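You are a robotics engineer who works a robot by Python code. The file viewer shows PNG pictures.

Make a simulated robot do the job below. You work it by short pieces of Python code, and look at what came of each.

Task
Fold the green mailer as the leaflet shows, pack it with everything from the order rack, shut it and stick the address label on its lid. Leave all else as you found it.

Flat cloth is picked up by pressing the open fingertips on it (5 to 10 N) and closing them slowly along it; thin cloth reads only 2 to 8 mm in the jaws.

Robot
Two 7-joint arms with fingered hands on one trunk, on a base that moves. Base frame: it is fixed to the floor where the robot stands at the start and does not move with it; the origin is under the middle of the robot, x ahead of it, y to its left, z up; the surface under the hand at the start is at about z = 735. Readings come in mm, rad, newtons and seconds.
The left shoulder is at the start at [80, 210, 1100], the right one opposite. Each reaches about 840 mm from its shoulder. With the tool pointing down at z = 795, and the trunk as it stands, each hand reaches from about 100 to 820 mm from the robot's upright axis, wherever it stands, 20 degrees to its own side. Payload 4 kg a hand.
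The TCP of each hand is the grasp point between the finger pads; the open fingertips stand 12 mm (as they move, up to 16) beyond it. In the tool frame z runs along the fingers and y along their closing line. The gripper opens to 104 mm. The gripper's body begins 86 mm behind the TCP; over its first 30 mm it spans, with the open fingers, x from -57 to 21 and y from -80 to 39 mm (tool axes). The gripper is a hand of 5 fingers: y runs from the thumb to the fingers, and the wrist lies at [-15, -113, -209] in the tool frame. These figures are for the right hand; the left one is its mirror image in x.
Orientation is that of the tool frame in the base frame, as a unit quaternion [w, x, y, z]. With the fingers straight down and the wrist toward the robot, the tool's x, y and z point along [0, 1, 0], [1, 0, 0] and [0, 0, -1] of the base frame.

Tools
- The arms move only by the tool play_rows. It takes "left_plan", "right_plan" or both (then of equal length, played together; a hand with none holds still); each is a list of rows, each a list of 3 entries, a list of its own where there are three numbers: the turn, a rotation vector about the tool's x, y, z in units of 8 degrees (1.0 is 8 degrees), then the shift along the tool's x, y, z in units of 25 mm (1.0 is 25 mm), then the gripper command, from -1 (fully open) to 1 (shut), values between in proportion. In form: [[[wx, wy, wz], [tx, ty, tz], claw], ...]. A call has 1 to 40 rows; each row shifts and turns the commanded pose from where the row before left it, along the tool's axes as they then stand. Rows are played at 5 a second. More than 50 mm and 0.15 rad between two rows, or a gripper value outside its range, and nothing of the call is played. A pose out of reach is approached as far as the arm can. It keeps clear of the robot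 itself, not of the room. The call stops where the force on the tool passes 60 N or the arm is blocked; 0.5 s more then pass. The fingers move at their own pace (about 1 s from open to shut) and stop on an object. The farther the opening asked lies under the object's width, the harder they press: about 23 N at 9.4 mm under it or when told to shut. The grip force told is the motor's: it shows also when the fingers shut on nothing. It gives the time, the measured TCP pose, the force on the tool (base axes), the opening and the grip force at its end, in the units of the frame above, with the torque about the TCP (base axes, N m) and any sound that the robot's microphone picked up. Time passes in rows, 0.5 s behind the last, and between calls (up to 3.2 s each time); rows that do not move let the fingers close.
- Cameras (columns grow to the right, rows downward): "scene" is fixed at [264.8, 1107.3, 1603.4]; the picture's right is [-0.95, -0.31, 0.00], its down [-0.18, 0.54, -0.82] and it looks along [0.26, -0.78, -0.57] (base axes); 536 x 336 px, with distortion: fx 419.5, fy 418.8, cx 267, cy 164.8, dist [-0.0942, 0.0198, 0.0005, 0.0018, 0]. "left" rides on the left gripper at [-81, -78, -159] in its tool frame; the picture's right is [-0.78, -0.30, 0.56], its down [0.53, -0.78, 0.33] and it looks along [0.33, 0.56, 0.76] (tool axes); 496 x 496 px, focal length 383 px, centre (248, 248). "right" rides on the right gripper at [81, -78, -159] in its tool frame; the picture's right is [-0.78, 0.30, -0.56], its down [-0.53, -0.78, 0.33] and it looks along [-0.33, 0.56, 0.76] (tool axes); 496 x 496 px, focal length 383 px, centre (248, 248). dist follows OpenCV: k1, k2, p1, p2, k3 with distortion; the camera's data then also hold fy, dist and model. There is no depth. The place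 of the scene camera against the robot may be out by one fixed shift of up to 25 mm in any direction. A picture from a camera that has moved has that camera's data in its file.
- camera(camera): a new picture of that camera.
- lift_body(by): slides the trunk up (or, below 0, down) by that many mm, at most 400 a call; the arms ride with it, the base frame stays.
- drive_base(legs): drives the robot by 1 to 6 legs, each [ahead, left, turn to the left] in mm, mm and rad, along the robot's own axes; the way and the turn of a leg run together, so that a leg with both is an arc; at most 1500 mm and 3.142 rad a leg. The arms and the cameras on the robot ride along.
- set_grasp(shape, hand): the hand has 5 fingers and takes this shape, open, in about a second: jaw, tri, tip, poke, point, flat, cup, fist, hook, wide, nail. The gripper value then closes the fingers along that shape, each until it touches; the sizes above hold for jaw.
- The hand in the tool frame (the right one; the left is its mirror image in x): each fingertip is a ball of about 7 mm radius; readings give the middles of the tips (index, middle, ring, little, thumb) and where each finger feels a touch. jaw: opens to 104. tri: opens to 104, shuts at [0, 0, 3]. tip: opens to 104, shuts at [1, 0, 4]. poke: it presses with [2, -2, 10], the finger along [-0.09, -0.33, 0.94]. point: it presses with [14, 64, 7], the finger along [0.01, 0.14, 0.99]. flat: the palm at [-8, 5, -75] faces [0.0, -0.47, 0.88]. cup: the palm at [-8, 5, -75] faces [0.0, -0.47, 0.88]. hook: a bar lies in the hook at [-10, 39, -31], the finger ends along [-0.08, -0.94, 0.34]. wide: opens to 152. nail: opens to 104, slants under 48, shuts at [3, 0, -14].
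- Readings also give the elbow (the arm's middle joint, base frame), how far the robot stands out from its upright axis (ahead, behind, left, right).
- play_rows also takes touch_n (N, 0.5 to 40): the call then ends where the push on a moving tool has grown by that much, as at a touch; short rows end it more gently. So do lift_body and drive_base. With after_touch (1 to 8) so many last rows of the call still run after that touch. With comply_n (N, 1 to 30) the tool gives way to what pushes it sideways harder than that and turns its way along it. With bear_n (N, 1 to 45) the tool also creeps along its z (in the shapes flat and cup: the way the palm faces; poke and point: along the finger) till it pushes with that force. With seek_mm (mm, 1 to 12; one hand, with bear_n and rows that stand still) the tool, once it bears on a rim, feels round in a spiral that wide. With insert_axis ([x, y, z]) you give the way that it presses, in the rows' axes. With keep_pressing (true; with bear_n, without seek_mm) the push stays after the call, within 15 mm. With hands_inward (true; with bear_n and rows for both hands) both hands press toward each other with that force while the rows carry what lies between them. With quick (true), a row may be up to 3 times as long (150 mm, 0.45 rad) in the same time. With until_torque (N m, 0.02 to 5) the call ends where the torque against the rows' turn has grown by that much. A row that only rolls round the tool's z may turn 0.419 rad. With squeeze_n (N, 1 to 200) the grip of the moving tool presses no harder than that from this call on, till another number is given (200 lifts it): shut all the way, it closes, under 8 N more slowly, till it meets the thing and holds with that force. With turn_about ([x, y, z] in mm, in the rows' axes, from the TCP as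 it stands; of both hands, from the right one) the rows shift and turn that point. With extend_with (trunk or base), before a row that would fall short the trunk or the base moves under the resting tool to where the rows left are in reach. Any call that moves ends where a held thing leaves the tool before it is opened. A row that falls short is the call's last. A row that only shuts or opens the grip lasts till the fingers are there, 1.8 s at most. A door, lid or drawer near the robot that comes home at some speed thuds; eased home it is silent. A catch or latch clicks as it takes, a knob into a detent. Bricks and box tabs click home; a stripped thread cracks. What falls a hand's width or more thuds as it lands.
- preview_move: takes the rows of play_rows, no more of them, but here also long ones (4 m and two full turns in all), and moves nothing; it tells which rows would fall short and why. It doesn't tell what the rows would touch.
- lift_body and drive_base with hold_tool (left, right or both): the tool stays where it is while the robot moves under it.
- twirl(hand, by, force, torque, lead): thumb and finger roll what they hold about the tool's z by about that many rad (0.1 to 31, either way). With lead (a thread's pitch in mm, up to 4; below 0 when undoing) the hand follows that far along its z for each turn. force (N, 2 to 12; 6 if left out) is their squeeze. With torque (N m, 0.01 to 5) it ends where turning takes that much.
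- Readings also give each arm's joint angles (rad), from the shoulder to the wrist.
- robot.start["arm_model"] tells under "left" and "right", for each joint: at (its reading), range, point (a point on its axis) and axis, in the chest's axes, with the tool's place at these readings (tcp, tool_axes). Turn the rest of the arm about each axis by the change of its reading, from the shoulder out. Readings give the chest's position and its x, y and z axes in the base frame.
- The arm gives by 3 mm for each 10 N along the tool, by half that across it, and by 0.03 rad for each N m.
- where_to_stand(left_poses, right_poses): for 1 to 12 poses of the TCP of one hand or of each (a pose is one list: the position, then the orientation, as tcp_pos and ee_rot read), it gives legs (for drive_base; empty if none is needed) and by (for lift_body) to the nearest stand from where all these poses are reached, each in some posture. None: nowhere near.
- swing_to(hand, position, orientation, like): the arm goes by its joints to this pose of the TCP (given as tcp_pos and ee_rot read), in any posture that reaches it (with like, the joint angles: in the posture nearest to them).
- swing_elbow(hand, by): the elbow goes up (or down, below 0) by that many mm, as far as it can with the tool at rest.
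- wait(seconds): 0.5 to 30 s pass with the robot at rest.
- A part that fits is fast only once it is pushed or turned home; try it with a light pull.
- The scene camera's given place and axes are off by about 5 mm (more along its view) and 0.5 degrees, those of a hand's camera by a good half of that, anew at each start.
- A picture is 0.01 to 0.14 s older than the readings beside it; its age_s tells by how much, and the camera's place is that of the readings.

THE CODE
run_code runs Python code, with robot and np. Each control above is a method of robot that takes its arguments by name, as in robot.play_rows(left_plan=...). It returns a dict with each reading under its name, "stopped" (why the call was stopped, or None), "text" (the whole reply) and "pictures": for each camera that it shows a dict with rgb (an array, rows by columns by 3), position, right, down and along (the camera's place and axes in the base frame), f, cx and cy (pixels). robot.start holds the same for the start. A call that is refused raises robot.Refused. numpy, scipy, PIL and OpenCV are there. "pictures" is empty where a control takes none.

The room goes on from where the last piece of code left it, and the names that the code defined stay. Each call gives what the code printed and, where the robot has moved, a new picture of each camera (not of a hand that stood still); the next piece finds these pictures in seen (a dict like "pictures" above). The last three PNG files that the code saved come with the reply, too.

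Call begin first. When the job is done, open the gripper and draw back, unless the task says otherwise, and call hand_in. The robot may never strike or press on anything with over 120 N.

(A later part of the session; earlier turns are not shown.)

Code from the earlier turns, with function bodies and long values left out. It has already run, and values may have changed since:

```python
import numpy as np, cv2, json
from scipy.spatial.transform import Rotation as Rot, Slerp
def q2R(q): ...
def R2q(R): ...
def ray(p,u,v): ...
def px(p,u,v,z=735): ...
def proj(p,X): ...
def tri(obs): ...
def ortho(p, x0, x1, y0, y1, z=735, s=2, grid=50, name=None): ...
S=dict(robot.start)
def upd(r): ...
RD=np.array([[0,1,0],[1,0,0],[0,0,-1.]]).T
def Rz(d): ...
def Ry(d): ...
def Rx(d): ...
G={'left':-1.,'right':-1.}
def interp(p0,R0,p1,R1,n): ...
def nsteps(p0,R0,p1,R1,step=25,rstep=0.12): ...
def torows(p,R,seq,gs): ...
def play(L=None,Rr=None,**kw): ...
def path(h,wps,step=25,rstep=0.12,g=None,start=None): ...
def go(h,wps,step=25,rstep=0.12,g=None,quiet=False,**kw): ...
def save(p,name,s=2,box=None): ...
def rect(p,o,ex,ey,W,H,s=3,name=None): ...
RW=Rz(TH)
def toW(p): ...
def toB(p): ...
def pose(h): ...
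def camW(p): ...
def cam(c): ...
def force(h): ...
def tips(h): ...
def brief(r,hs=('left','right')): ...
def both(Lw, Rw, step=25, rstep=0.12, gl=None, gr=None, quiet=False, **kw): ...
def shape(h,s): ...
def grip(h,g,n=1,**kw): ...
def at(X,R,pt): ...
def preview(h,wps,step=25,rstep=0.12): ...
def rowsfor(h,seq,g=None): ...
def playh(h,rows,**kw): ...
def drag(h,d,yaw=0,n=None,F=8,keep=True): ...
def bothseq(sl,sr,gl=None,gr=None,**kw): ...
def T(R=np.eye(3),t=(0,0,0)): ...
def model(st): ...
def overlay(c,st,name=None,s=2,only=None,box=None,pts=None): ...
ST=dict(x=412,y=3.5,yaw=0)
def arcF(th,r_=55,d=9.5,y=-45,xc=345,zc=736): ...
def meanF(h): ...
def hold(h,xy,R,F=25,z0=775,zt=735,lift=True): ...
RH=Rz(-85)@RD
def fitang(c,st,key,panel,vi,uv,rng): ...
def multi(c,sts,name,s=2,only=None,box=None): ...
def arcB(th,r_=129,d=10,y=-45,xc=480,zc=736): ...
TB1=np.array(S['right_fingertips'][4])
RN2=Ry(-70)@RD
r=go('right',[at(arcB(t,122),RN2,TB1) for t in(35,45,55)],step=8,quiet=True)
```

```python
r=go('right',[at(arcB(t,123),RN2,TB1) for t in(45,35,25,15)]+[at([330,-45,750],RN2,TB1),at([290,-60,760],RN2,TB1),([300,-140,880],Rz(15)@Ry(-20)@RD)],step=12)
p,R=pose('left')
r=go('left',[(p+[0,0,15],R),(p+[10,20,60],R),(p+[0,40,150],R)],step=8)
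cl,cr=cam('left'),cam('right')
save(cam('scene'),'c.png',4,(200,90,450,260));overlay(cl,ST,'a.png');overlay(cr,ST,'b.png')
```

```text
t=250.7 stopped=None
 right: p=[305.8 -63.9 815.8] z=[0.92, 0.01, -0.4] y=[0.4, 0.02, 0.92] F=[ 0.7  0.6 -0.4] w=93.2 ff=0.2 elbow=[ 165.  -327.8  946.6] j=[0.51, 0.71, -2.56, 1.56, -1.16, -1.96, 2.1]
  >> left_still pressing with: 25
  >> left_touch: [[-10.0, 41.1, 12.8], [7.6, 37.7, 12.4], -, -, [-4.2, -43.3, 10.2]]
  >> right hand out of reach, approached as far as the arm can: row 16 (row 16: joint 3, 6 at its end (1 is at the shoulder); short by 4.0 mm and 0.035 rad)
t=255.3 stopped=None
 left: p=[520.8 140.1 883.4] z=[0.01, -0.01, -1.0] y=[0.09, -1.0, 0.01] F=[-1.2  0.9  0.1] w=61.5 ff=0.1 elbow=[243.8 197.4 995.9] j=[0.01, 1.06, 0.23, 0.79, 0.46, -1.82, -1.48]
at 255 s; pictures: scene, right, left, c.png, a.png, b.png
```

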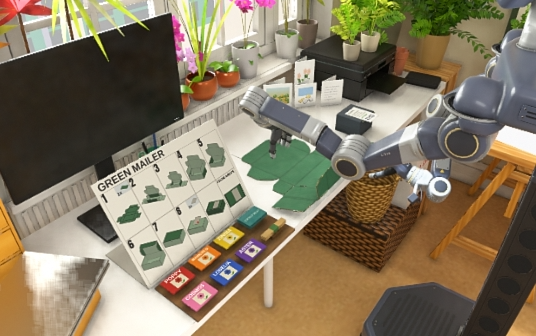

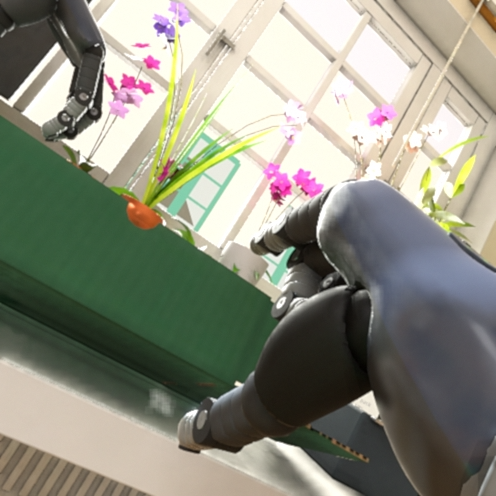

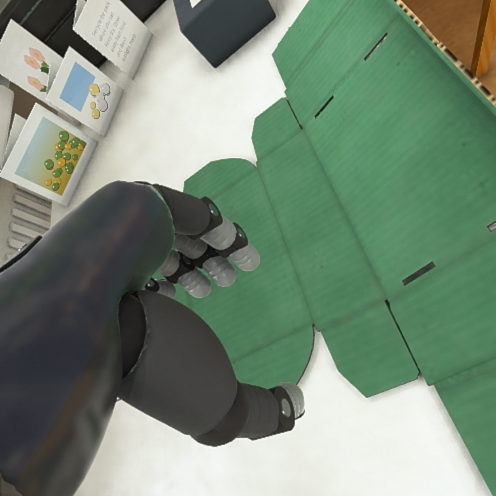

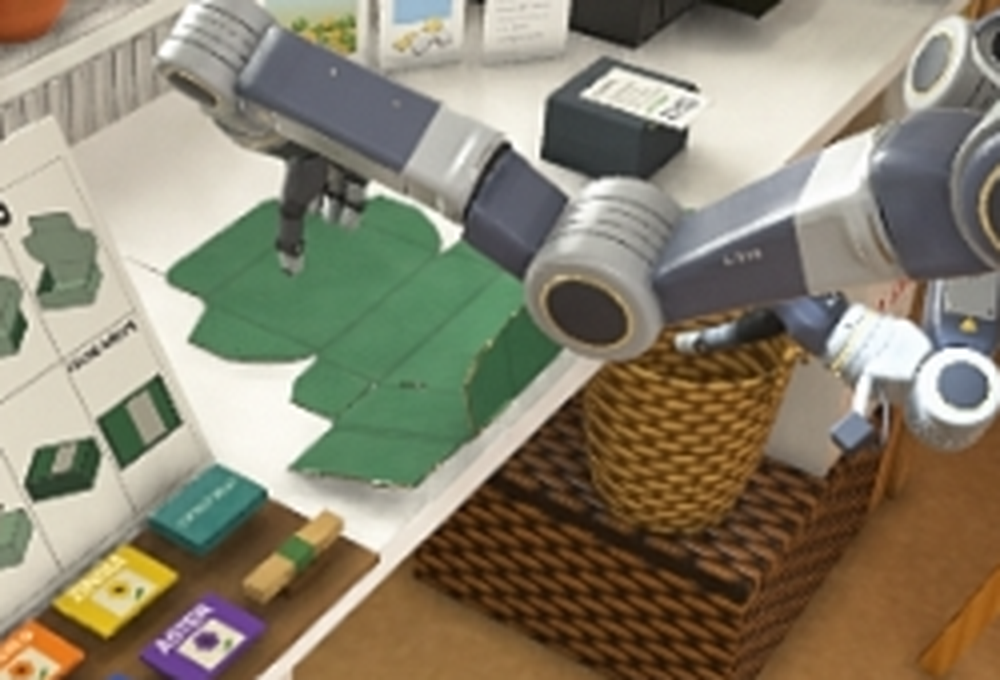

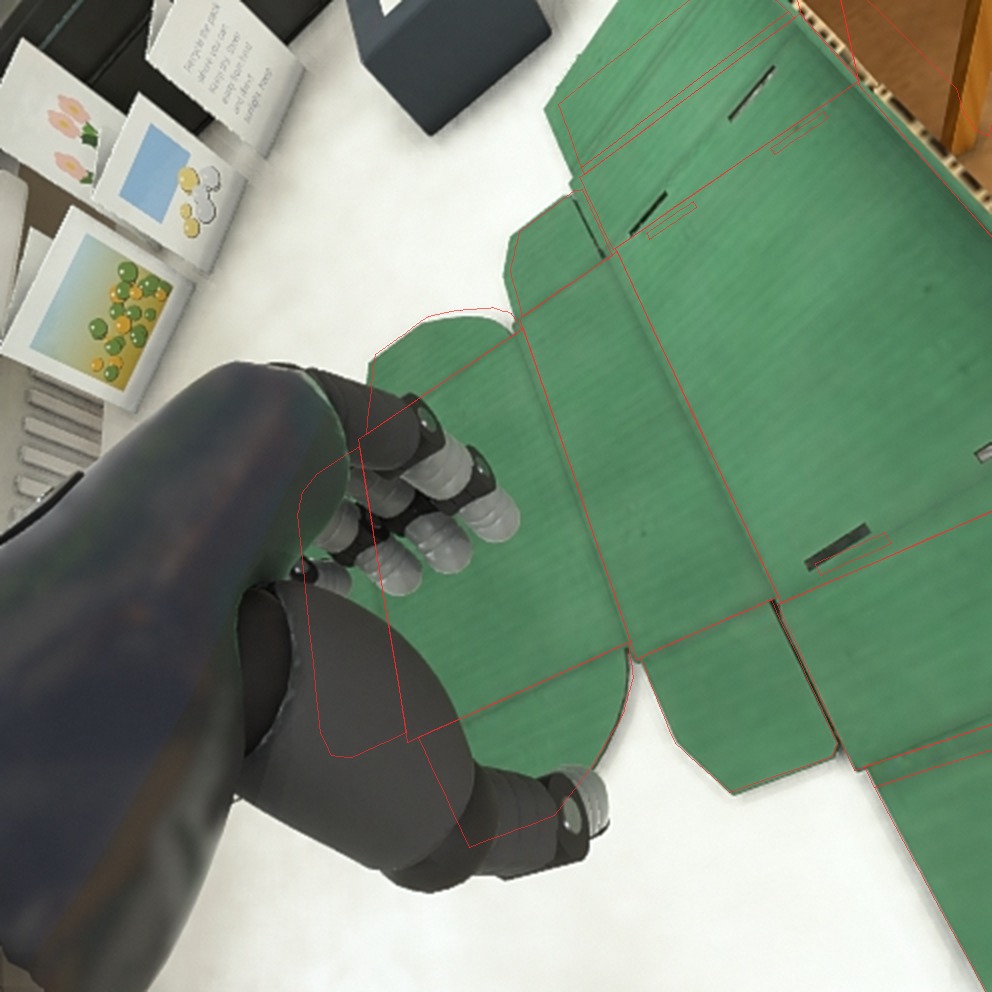

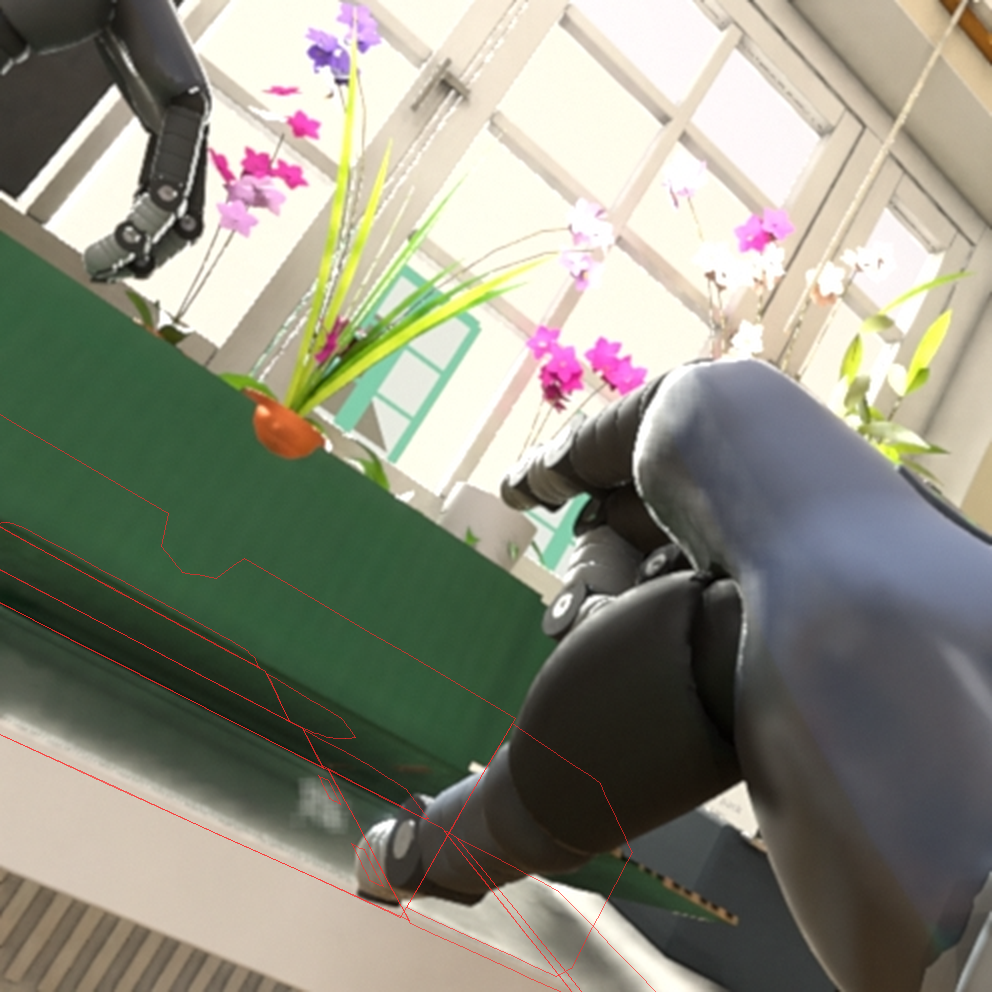

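```python
from scipy.optimize import least_squares
AM=robot.start['arm_model']
def chestW():
    A=np.array(S['chest axes']).T;return toW(S['chest position']),RW.T@A
def fk(h,q,ch=None):
    m=AM[h];c,C=ch if ch is not None else chestW();R=np.eye(3);t=np.zeros(3);pts=[]
    for i in range(7):
        p=np.array(m['point'][i]);pts.append(c+C@(R@p+t))
        Ri=Rot.from_rotvec(np.array(m['axis'][i])*(q[i]-m['at'][i])).as_matrix()
        t=R@(p-Ri@p)+t;R=R@Ri
    return c+C@(R@np.array(m['tcp'])+t),C@R@np.array(m['tool_axes']).T,np.array(pts)
for h in('left','right'):
    p,R,pts=fk(h,S[h+'_joint angles']);print(p,pose(h)[0],Rot.from_matrix(R.T@pose(h)[1]).magnitude(),pts[3],toW(S[h+'_elbow']))
def ik(h,p,R,q0=None,w=0.02,ch=None,qref=None):
    rg=np.array(AM[h]['range']);mid=rg.mean(1);half=(rg[:,1]-rg[:,0])/2
    q0=np.clip(np.array(S[h+'_joint angles'] if q0 is None else q0,float),rg[:,0]+1e-3,rg[:,1]-1e-3)
    def f(q):
        a,B,_=fk(h,q,ch);e=[(a-p)/10,Rot.from_matrix(B.T@R).as_rotvec()*20,w*10*((q-mid)/half)**3]
        if qref is not None:e.append(0.05*(q-qref))
        return np.concatenate(e)
    s=least_squares(f,q0,bounds=(rg[:,0],rg[:,1]));a,B,pts=fk(h,s.x,ch)
    return s.x,np.linalg.norm(a-p),np.degrees(Rot.from_matrix(B.T@R).magnitude()),pts,np.min(half-abs(s.x-mid))
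def iks(h,p,R,n=12,ch=None):
    rg=np.array(AM[h]['range']);rs=np.random.RandomState(0);out=[]
    for i in range(n):
        s=ik(h,np.array(p,float),R,None if i==0 else rs.uniform(rg[:,0]*.7,rg[:,1]*.7),ch=ch)
        if s[1]<3 and s[2]<2 and not any(np.abs(s[0]-o[0]).max()<0.15 for o in out):out.append(s)
    for o in out:print('  q',np.round(o[0],2).tolist(),'elbow',o[3][3],'wrist',o[3][5],'margin %.2f'%o[4])
    if not out:print('  none')
    return out
def axes(z,y):
    z=np.array(z,float);z/=np.linalg.norm(z);y=np.array(y,float);y-=z*(y@z);y/=np.linalg.norm(y);return np.stack([np.cross(y,z),y,z],1)
print('rest');o=iks('right',[380,-220,900],Rz(20)@Ry(-15)@RD)
for th in(22,60,90):
    t=np.radians(th);print('straddle',th)
    Rs=axes([0,1,0],[np.sin(t),0,-np.cos(t)]);f=np.array([480+150*np.cos(t)+9*np.sin(t),-90,736+150*np.sin(t)-9*np.cos(t)])
    iks('right',f-Rs@np.array([6,58,3]),Rs)
```

```text
[520.4 141.6 886.2] [520.8 140.1 883.4] 0.002519266543762186 [243.7 202.9 999.1] [243.8 197.4 995.9]
[307.2 -63.4 816.7] [308.3 -64.6 815.2] 0.004212751332914891 [ 166.5 -324.9  946.3] [ 162.7 -329.3  947.3]
rest
  q [0.88, 0.22, -0.63, 2.09, 0.56, -1.42, -0.39] elbow [  13.5 -260.   867.6] wrist [ 231.3 -290.2 1072.7] margin 0.48
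  q [0.45, 0.18, -0.15, 2.09, -2.62, 1.47, 2.67] elbow [  21.4 -232.   865.2] wrist [ 231.2 -290.1 1072.7] margin 0.24
  q [-1.67, -0.91, 1.53, 2.09, -2.37, 0.96, -2.91] elbow [  -5.  -451.4  979.8] wrist [ 231.2 -290.1 1072.6] margin 0.09
straddle 22
  q [0.15, 1.16, 0.2, 0.04, 0.84, -1.28, 0.85] elbow [ 255.8 -251.2 1025.7] wrist [ 538.  -302.   935.2] margin 0.01
  q [0.18, 1.17, -0.98, 0.05, -1.13, 1.25, -2.29] elbow [ 255.4 -279.  1035.7] wrist [ 538.  -301.9  935.3] margin 0.01
straddle 60
  q [0.71, 1.39, -2.25, 1.14, 0.66, 0.61, 2.77] elbow [ 206.1 -420.1 1122.5] wrist [ 403.8 -302.2  929. ] margin 0.23
  q [0.55, 0.54, -0.56, 1.14, 1.48, -1.07, 0.65] elbow [ 104.8 -295.9  897.8] wrist [ 403.8 -302.2  928.9] margin 0.93
  q [0.73, 0.63, -0.93, 1.14, -1.45, 0.94, -2.49] elbow [ 105.5 -337.7  914.9] wrist [ 403.8 -302.1  929. ] margin 0.51
straddle 90
  q [1.08, 0.99, -2.03, 1.31, 0.32, 0.65, 2.18] elbow [  95.2 -447.5 1006. ] wrist [ 317.5 -302.2  865.1] margin 0.54
  q [0.44, 0.2, -0.22, 1.31, 1.65, -1.15, -0.08] elbow [  24.5 -234.9  865.8] wrist [ 317.6 -302.2  865. ] margin 0.85
at 255 s; pictures: none, as the robot has not moved
```

```python
def swing(h,p,R,like=None):
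    a=dict(hand=h,position=[float(x) for x in toB(p)],orientation=R2q(RW@R))
    if like is not None:a['like']=[float(x) for x in like]
    r=upd(robot.swing_to(**a));brief(r,(h,));return r
r=go('right',[([280,-200,900],Ry(-55)@RD)],step=20)
r=swing('right',[380,-240,930],Rz(20)@Ry(-15)@RD,[0.88,0.22,-0.63,2.09,0.56,-1.42,-0.39])
r=go('left',[([470,45,870],RH),([417,45,860],RH),([417,45,790],RH)],step=15,quiet=True)
r=go('left',[([417,45,760],RH),([413,45,735],RH)],step=3,touch_n=4)
r=grip('left',G['left'],5,bear_n=25,keep_pressing=True);brief(r,('left',))
cl,cr=cam('left'),cam('right')
multi(cr,[dict(ST,B=a) for a in(15,20,25)],'a.png');overlay(cl,dict(ST,B=20),'b.png')
```

```text
t=256.0 stopped=None
 right: p=[308.6 -66.1 816.3] z=[0.92, 0.01, -0.4] y=[0.4, 0.02, 0.92] F=[-1.  -0.2  0.9] w=93.2 ff=0.1 elbow=[ 167.2 -326.6  949.3] j=[0.51, 0.71, -2.56, 1.57, -1.16, -1.97, 2.09]
  >> right hand out of reach, approached as far as the arm can: row 1 (row 1: joint 3 at its end (1 is at the shoulder); short by 17.0 mm and 0.017 rad)
t=259.9 stopped=None
 right: p=[ 380.3 -241.   930.9] z=[0.24, 0.09, -0.97] y=[0.91, 0.33, 0.26] F=[ 0.1 -0.5 -0.3] w=93.2 ff=0.0 elbow=[  -6.1 -466.3  995.2] j=[1.47, 0.99, -1.5, 2.1, 0.92, -1.01, 0.19]
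t=267.5 stopped=stopped in row 16 (left hand): the force on the tool changed by as much as was asked; the commanded pose now lies on the row's line, as far along as the tool got
 left: p=[414.4  44.7 749.7] z=[-0.0, -0.0, -1.0] y=[0.09, -1.0, 0.0] F=[-0.5  0.5 -1.2] w=61.5 ff=0.0 elbow=[125.6 162.2 895.6] j=[-0.26, 0.55, 0.26, 1.18, 0.51, -1.62, -1.4]
  >> stopped in row 16 (left hand): the force on the tool changed by as much as was asked; the commanded pose now lies on the row's line, as far along as the tool got
t=269.0 stopped=None
 left: p=[415.7  43.6 749. ] z=[0.0, -0.0, -1.0] y=[0.09, -1.0, 0.0] F=[-3.1  0.8 27.6] w=63.1 ff=0.1 elbow=[128.2 162.7 897. ] j=[-0.26, 0.56, 0.26, 1.17, 0.51, -1.61, -1.4]
  >> left_mean force: [-2.13, 0.89, 20.11]
  >> left_still pressing with: 25
  >> left_touch: [[-9.7, 41.5, 12.2], [7.9, 37.3, 11.9], -, -, [-3.6, -45.7, 10.7]]
  >> right_mean force: [-0.19, -0.21, -0.19]
at 269 s; pictures: scene, right, left, a.png, b.png
```

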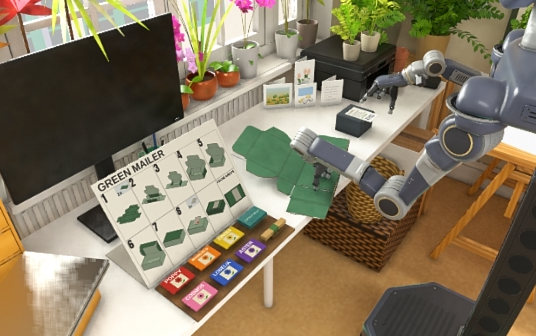

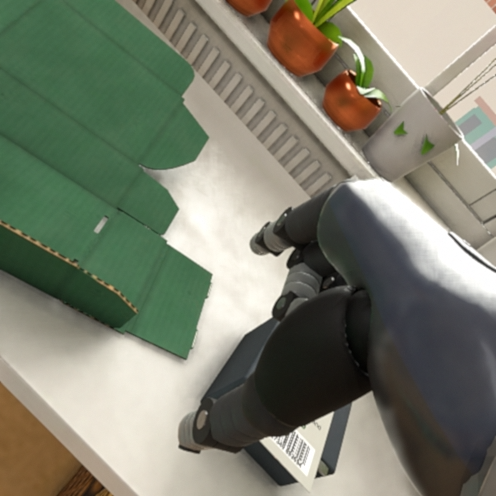

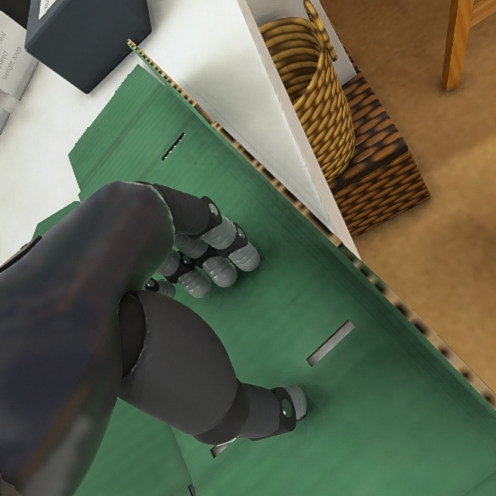

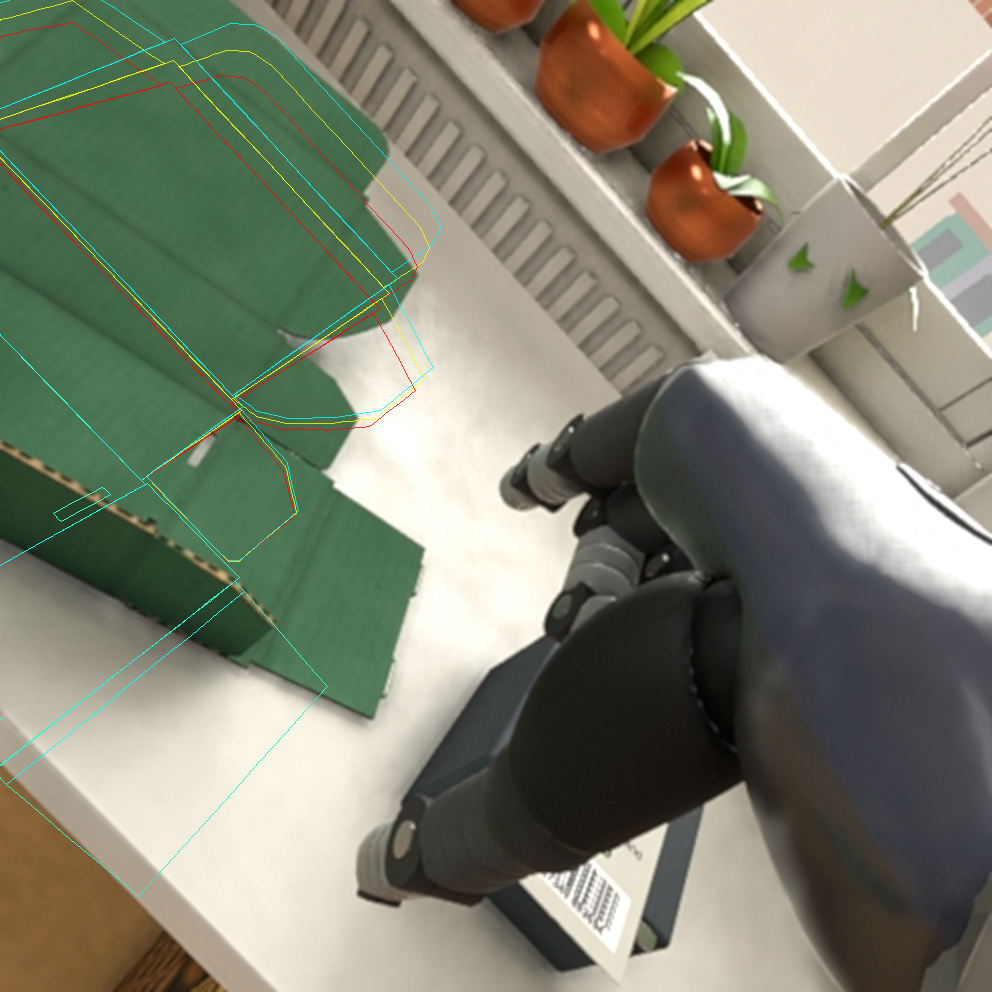

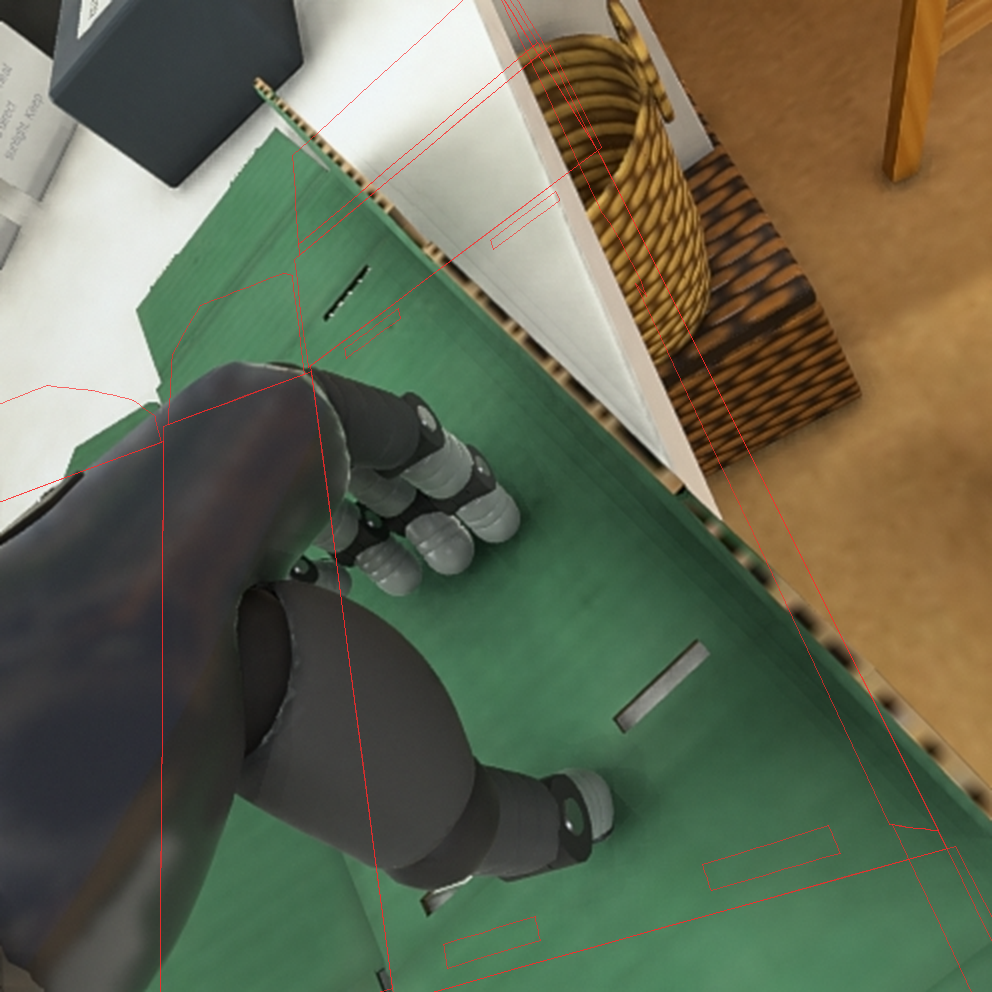

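```python
def P3(st,panel,xy,zoff=0): return (model(st)[0][panel]@np.array([xy[0],xy[1],zoff,1.]))[:3]
def fit(st,keys,obs,s=2):
    def f(v):
        t=dict(st,**dict(zip(keys,v)));F=model(t)[0]
        return np.concatenate([(proj(c,(F[pn]@np.array([xy[0],xy[1],0,1.]))[:3])[0]+.5)*s-np.array(uv) for c,pn,xy,uv in obs])
    r=least_squares(f,[st.get(k,736. if k=='z' else 0.) for k in keys]);t=dict(st,**{k:round(float(v),1) for k,v in zip(keys,r.x)})
    print({k:t[k] for k in keys},'res',np.round(r.fun/s,1).tolist());return t
obs=[(cl,'base',(-21.5,101.5),(619,725)),(cl,'base',(-49,101.5),(703,647)),(cl,'base',(-21.5,-101.5),(325,318)),(cl,'base',(-49,-101.5),(369,266)),
     (cr,'IR',(63,61),(424,549)),(cr,'IR',(63,-61),(373,718)),(cr,'DR',(56,104),(417,266)),(cr,'DR',(56,58),(388,322))]
ST=fit(dict(ST,B=20,yaw=20),['x','y','yaw','B'],obs)
overlay(cr,ST,'a.png');overlay(cl,ST,'b.png');overlay(cam('scene'),ST,'c.png',4,box=(200,90,450,260))
```

```text
{'x': 455.2, 'y': -19.1, 'yaw': 20.0, 'B': 21.3} res [0.5, -0.0, 0.5, -0.5, 0.4, 1.5, 0.4, 1.2, 0.2, -0.5, 0.3, 0.3, 0.9, 3.1, 1.5, -1.9]
at 269 s; pictures: a.png, b.png, c.png
```

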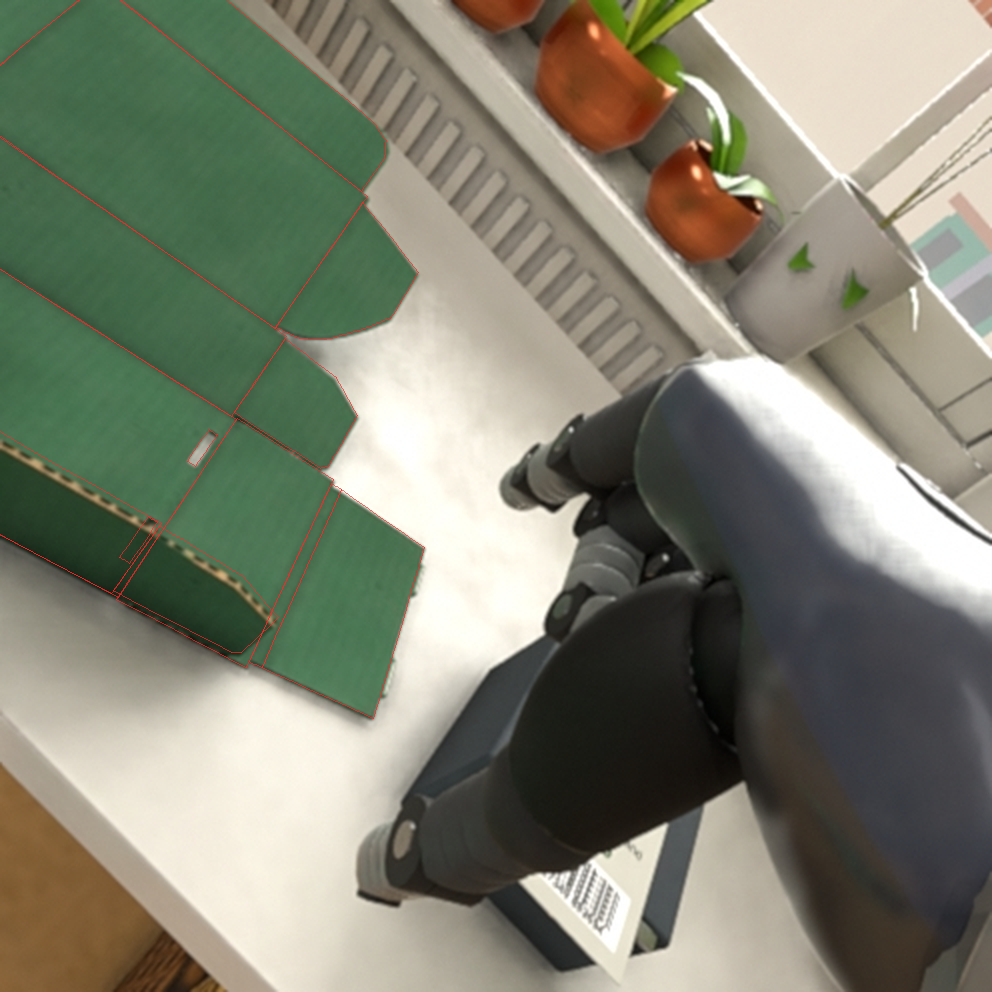

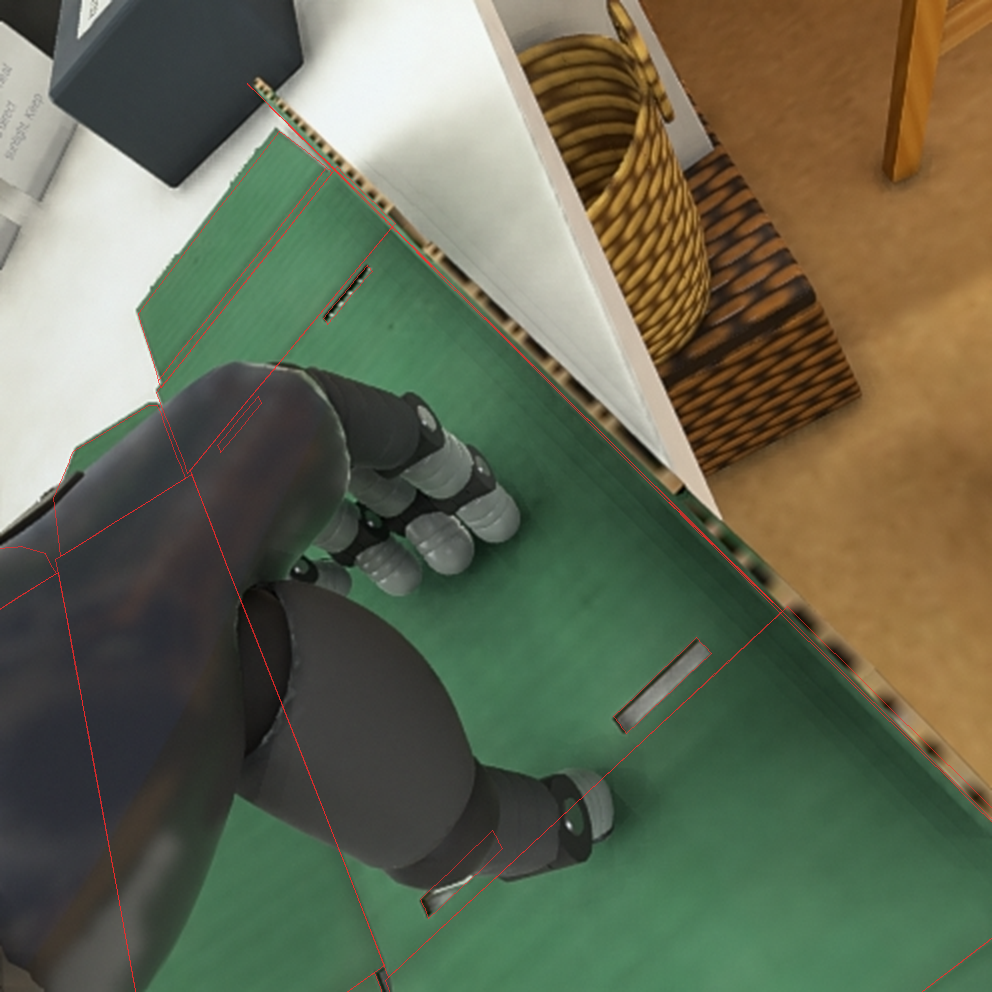

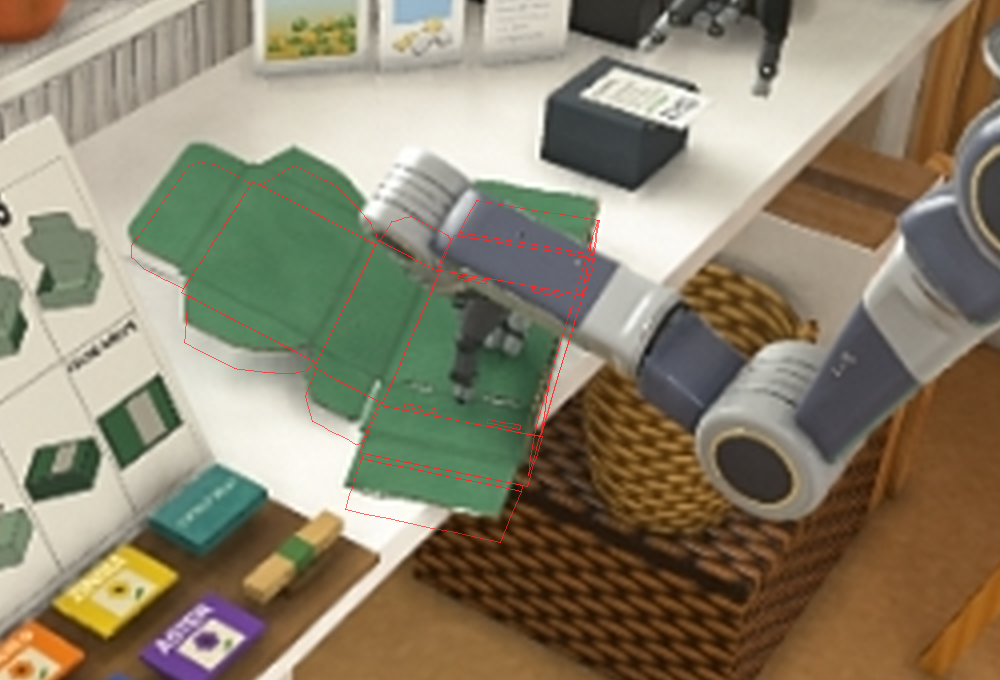

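```python
shape('right','jaw');grip('right',0.1,2)
g=P3(ST,'F',(50,50));print(g)
RG=Rz(20)@Ry(-5)@RD
r=go('right',[(g+[0,0,90],RG),(g+[0,0,40],RG)],step=20,quiet=True)
r=go('right',[(g,RG)],step=8,touch_n=3)
r=grip('right',1,1,squeeze_n=12);brief(r,('right',));print(tips('right'))
save(cam('left'),'a.png',1.5)
```

```text
[407.7 -89.6 786. ]
t=277.5 stopped=None
 right: p=[408.6 -89.3 784.6] z=[0.08, 0.03, -1.0] y=[0.94, 0.34, 0.08] F=[ 1.1  0.4 -0.2] w=47.1 ff=0.1 elbow=[ 110.6 -389.3  946.8] j=[0.86, 0.77, -1.64, 1.74, 0.37, -1.02, 0.63]
  >> left_still pressing with: 25
  >> left_touch: [[-9.8, 39.0, 11.2], [8.3, 38.5, 11.0], -, -, [-4.6, -44.4, 10.8]]
t=280.0 stopped=None
 right: p=[408.1 -89.2 785. ] z=[0.08, 0.03, -1.0] y=[0.93, 0.34, 0.09] F=[-0.8 -1.   0.4] w=0.1 ff=12.3 elbow=[ 111.  -388.   945.5] j=[0.86, 0.77, -1.64, 1.74, 0.36, -1.02, 0.63]
  >> left_mean force: [-3.97, 3.55, 25.21]
  >> left_still pressing with: 25
  >> left_touch: [[-10.1, 42.1, 12.2], [7.5, 37.8, 11.8], -, -, [-4.3, -44.5, 10.8]]
  >> right_mean force: [-0.11, 0.01, 0.12]
  >> right_touch: [[6.8, -1.9, 3.1], [-11.0, -0.6, 3.7], [-28.4, -1.5, 1.1], [-42.2, -2.4, -12.4], [-0.2, -5.6, 3.3]]
[[ 409.5  -82.6  781.8]
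 [ 415.5  -97.9  781.5]
 [ 421.6 -114.7  784.6]
 [ 425.  -128.9  797.3]
 [ 398.9  -93.2  781.2]]
at 280 s; pictures: scene, right, a.png
```

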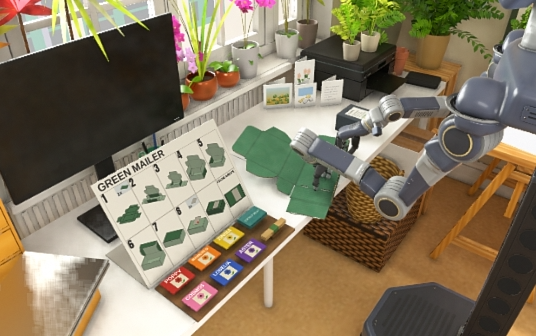

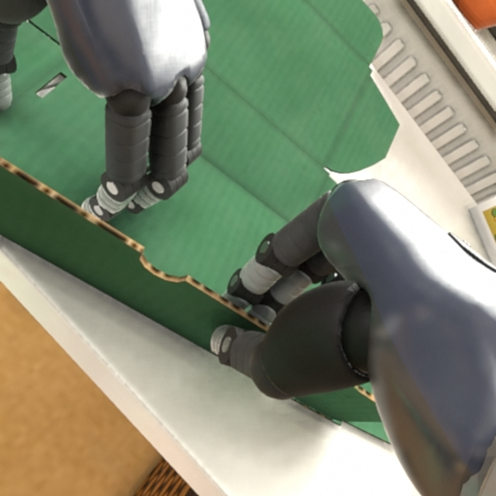

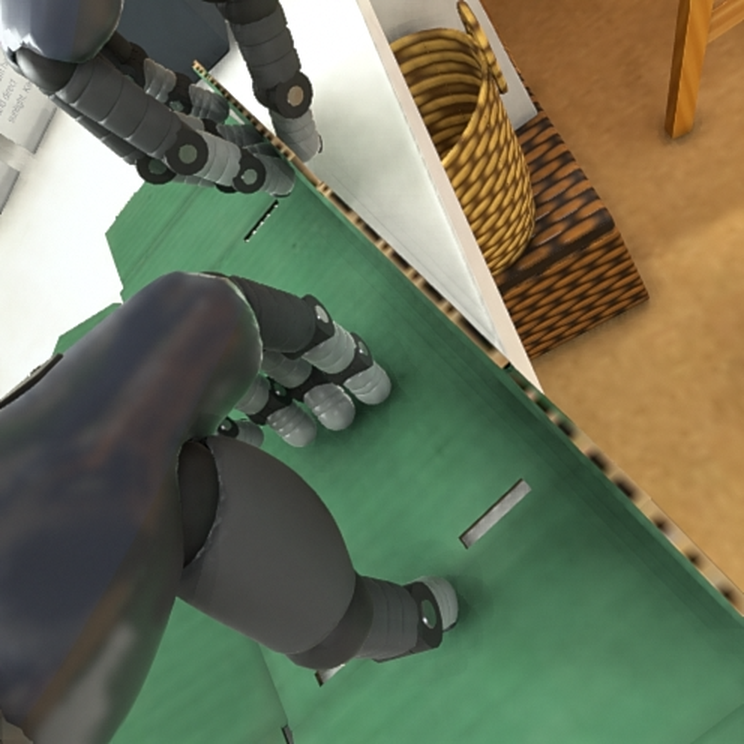

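```python
def moveblank(h,st,x,y,yaw,step=8):
    p,R=pose(h);seq=[]
    n=int(max(4,np.hypot(x-st['x'],y-st['y'])/step,abs(yaw-st['yaw'])/2))
    for i in range(1,n+1):
        f=i/n;dR=Rz((yaw-st['yaw'])*f);c0=np.array([st['x'],st['y'],0]);c=c0+f*(np.array([x,y,0])-c0)
        seq.append((c+dR@(p-c0),dR@R))
    r=playh(h,rowsfor(h,seq));brief(r,(h,));return dict(st,x=x,y=y,yaw=yaw)
p,R=pose('left');r=go('left',[(p+[0,0,10],R),([430,55,830],R)],step=12,quiet=True)
ST=moveblank('right',ST,412,0,0)
cl=cam('left');overlay(cl,ST,'a.png')
```

```text
t=285.2 stopped=None
 right: p=[343.8 -50.3 783. ] z=[0.09, 0.01, -1.0] y=[1.0, 0.01, 0.09] F=[ 0.4 -0.3 -0.3] w=0.1 ff=11.7 elbow=[  88.4 -326.9  898.8] j=[0.73, 0.5, -1.68, 1.89, -0.13, -1.43, 1.06]
  >> right_touch: [[7.1, 0.9, 3.8], [-10.5, -2.8, 4.4], [-25.9, -4.9, -0.1], -, [-0.3, -4.6, 3.2]]
at 285 s; pictures: scene, right, left, a.png
```

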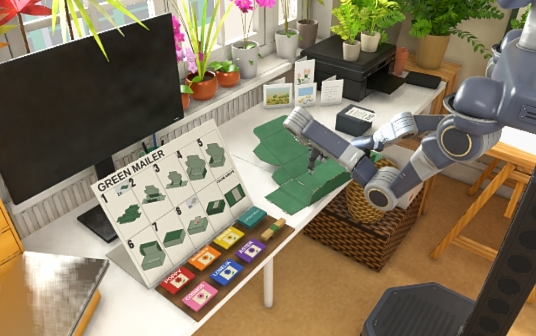

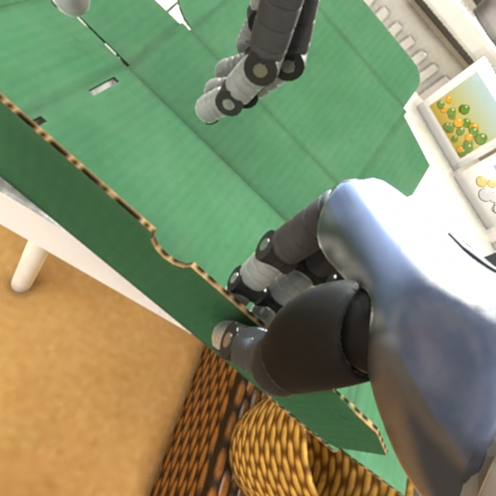

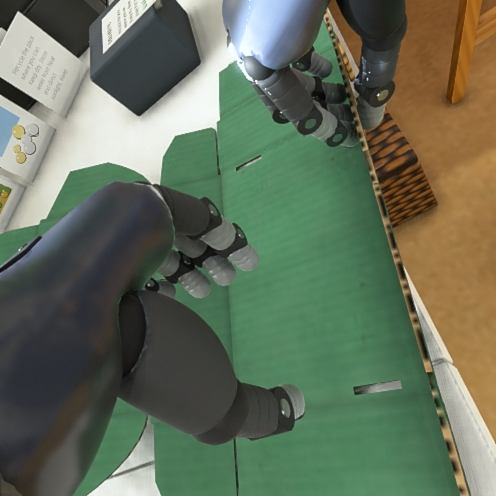

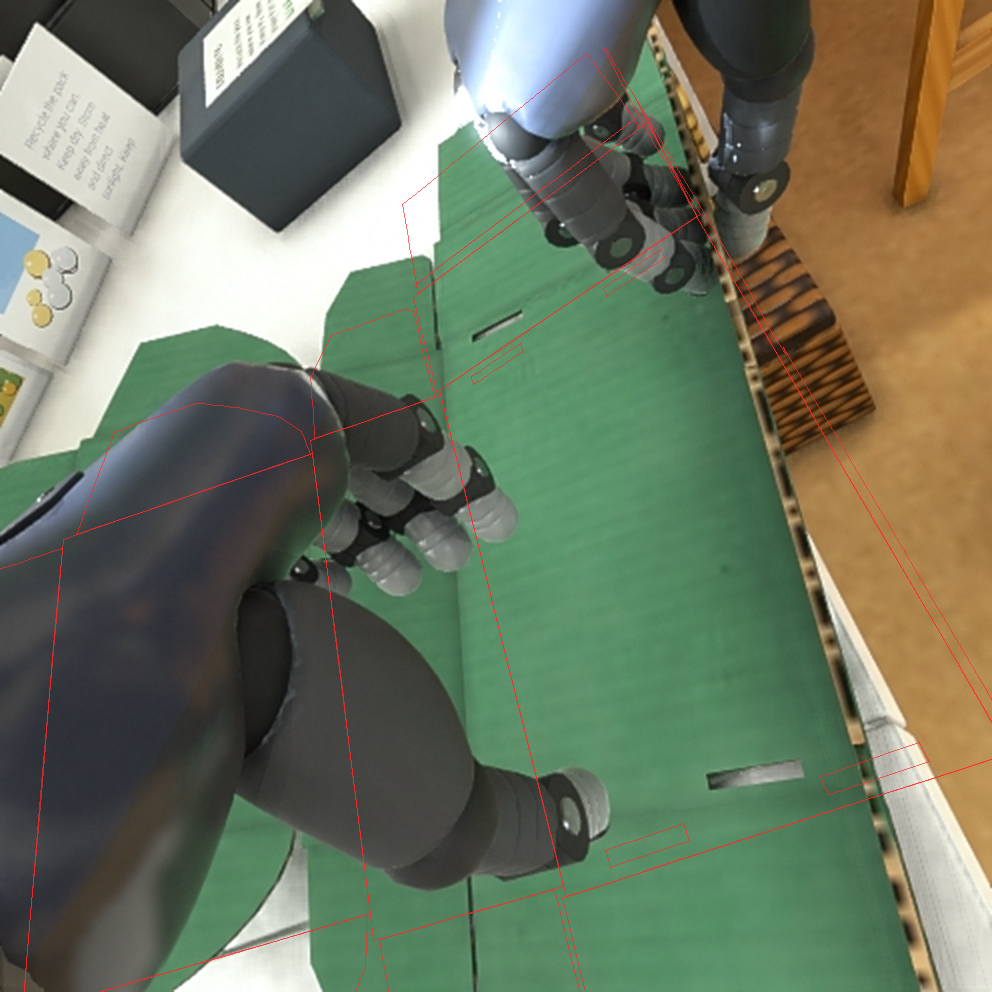

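```python
obs=[(cl,'base',(-21.5,101.5),(709,782)),(cl,'base',(-49,101.5),(803,768)),(cl,'base',(49,-101.5),(473,338)),(cl,'base',(21.5,-101.5),(521,315))]
ST=fit(ST,['x','y','yaw'],obs)
def Bp(st,x,y,z=736): 
    p=Rz(st['yaw'])@np.array([x,y,0.])+[st['x'],st['y'],0];p[2]=z;return p
RH=Rz(-80+ST['yaw'])@RD
h=Bp(ST,-12,50);print(h)
r=hold('left',h[:2],RH,25,z0=815)
grip('right',0,1);p,R=pose('right')
r=go('right',[(p+[0,0,50],R),(p+[0,-120,110],R)],step=20)
cl,cr=cam('left'),cam('right');overlay(cl,ST,'a.png');overlay(cr,ST,'b.png')
```

```text
{'x': 424.5, 'y': -13.4, 'yaw': -10.2} res [0.2, -0.5, -0.7, -0.4, 0.4, 1.5, 1.3, 0.4]
[421.5  37.9 736. ]
t=291.4 stopped=None
 left: p=[423.3  35.7 749.7] z=[0.0, -0.01, -1.0] y=[0.0, -1.0, 0.01] F=[-4.5  1.1 25.5] w=61.8 ff=0.0 elbow=[140.3 164.1 905.7] j=[-0.24, 0.61, 0.21, 1.08, 0.53, -1.62, -1.47]
  >> left_mean force: [-2.81, 1.21, 18.05]
  >> left_still pressing with: 25
  >> left_touch: [[-9.8, 41.0, 11.3], [7.8, 36.7, 11.9], -, -, [-5.7, -44.9, 10.9]]
  >> right_mean force: [1.0, 0.24, 0.28]
  >> right_touch: [[6.7, 1.3, 4.0], [-9.4, -2.2, 4.5], [-27.1, -4.8, 0.8], -, [-1.2, -3.4, 2.8]]
[[417.8  -2.8 746.2]
 [433.4  -2.1 745.3]
 [449.4  -3.  749.6]
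 [465.4  -3.6 762.5]
 [422.2  76.  746.1]]
t=296.4 stopped=None
 right: p=[ 342.7 -173.2  894.2] z=[0.09, 0.0, -1.0] y=[1.0, 0.0, 0.09] F=[-0.7 -0.6 -1.1] w=51.8 ff=0.0 elbow=[  60.2 -386.7  924. ] j=[1.07, 0.67, -1.47, 2.21, 0.28, -1.57, 0.7]
  >> left_still pressing with: 25
  >> left_touch: [[-9.5, 41.0, 13.0], [7.2, 37.9, 12.6], -, -, [-3.7, -44.2, 10.2]]
at 296 s; pictures: scene, right, left, a.png, b.png
```

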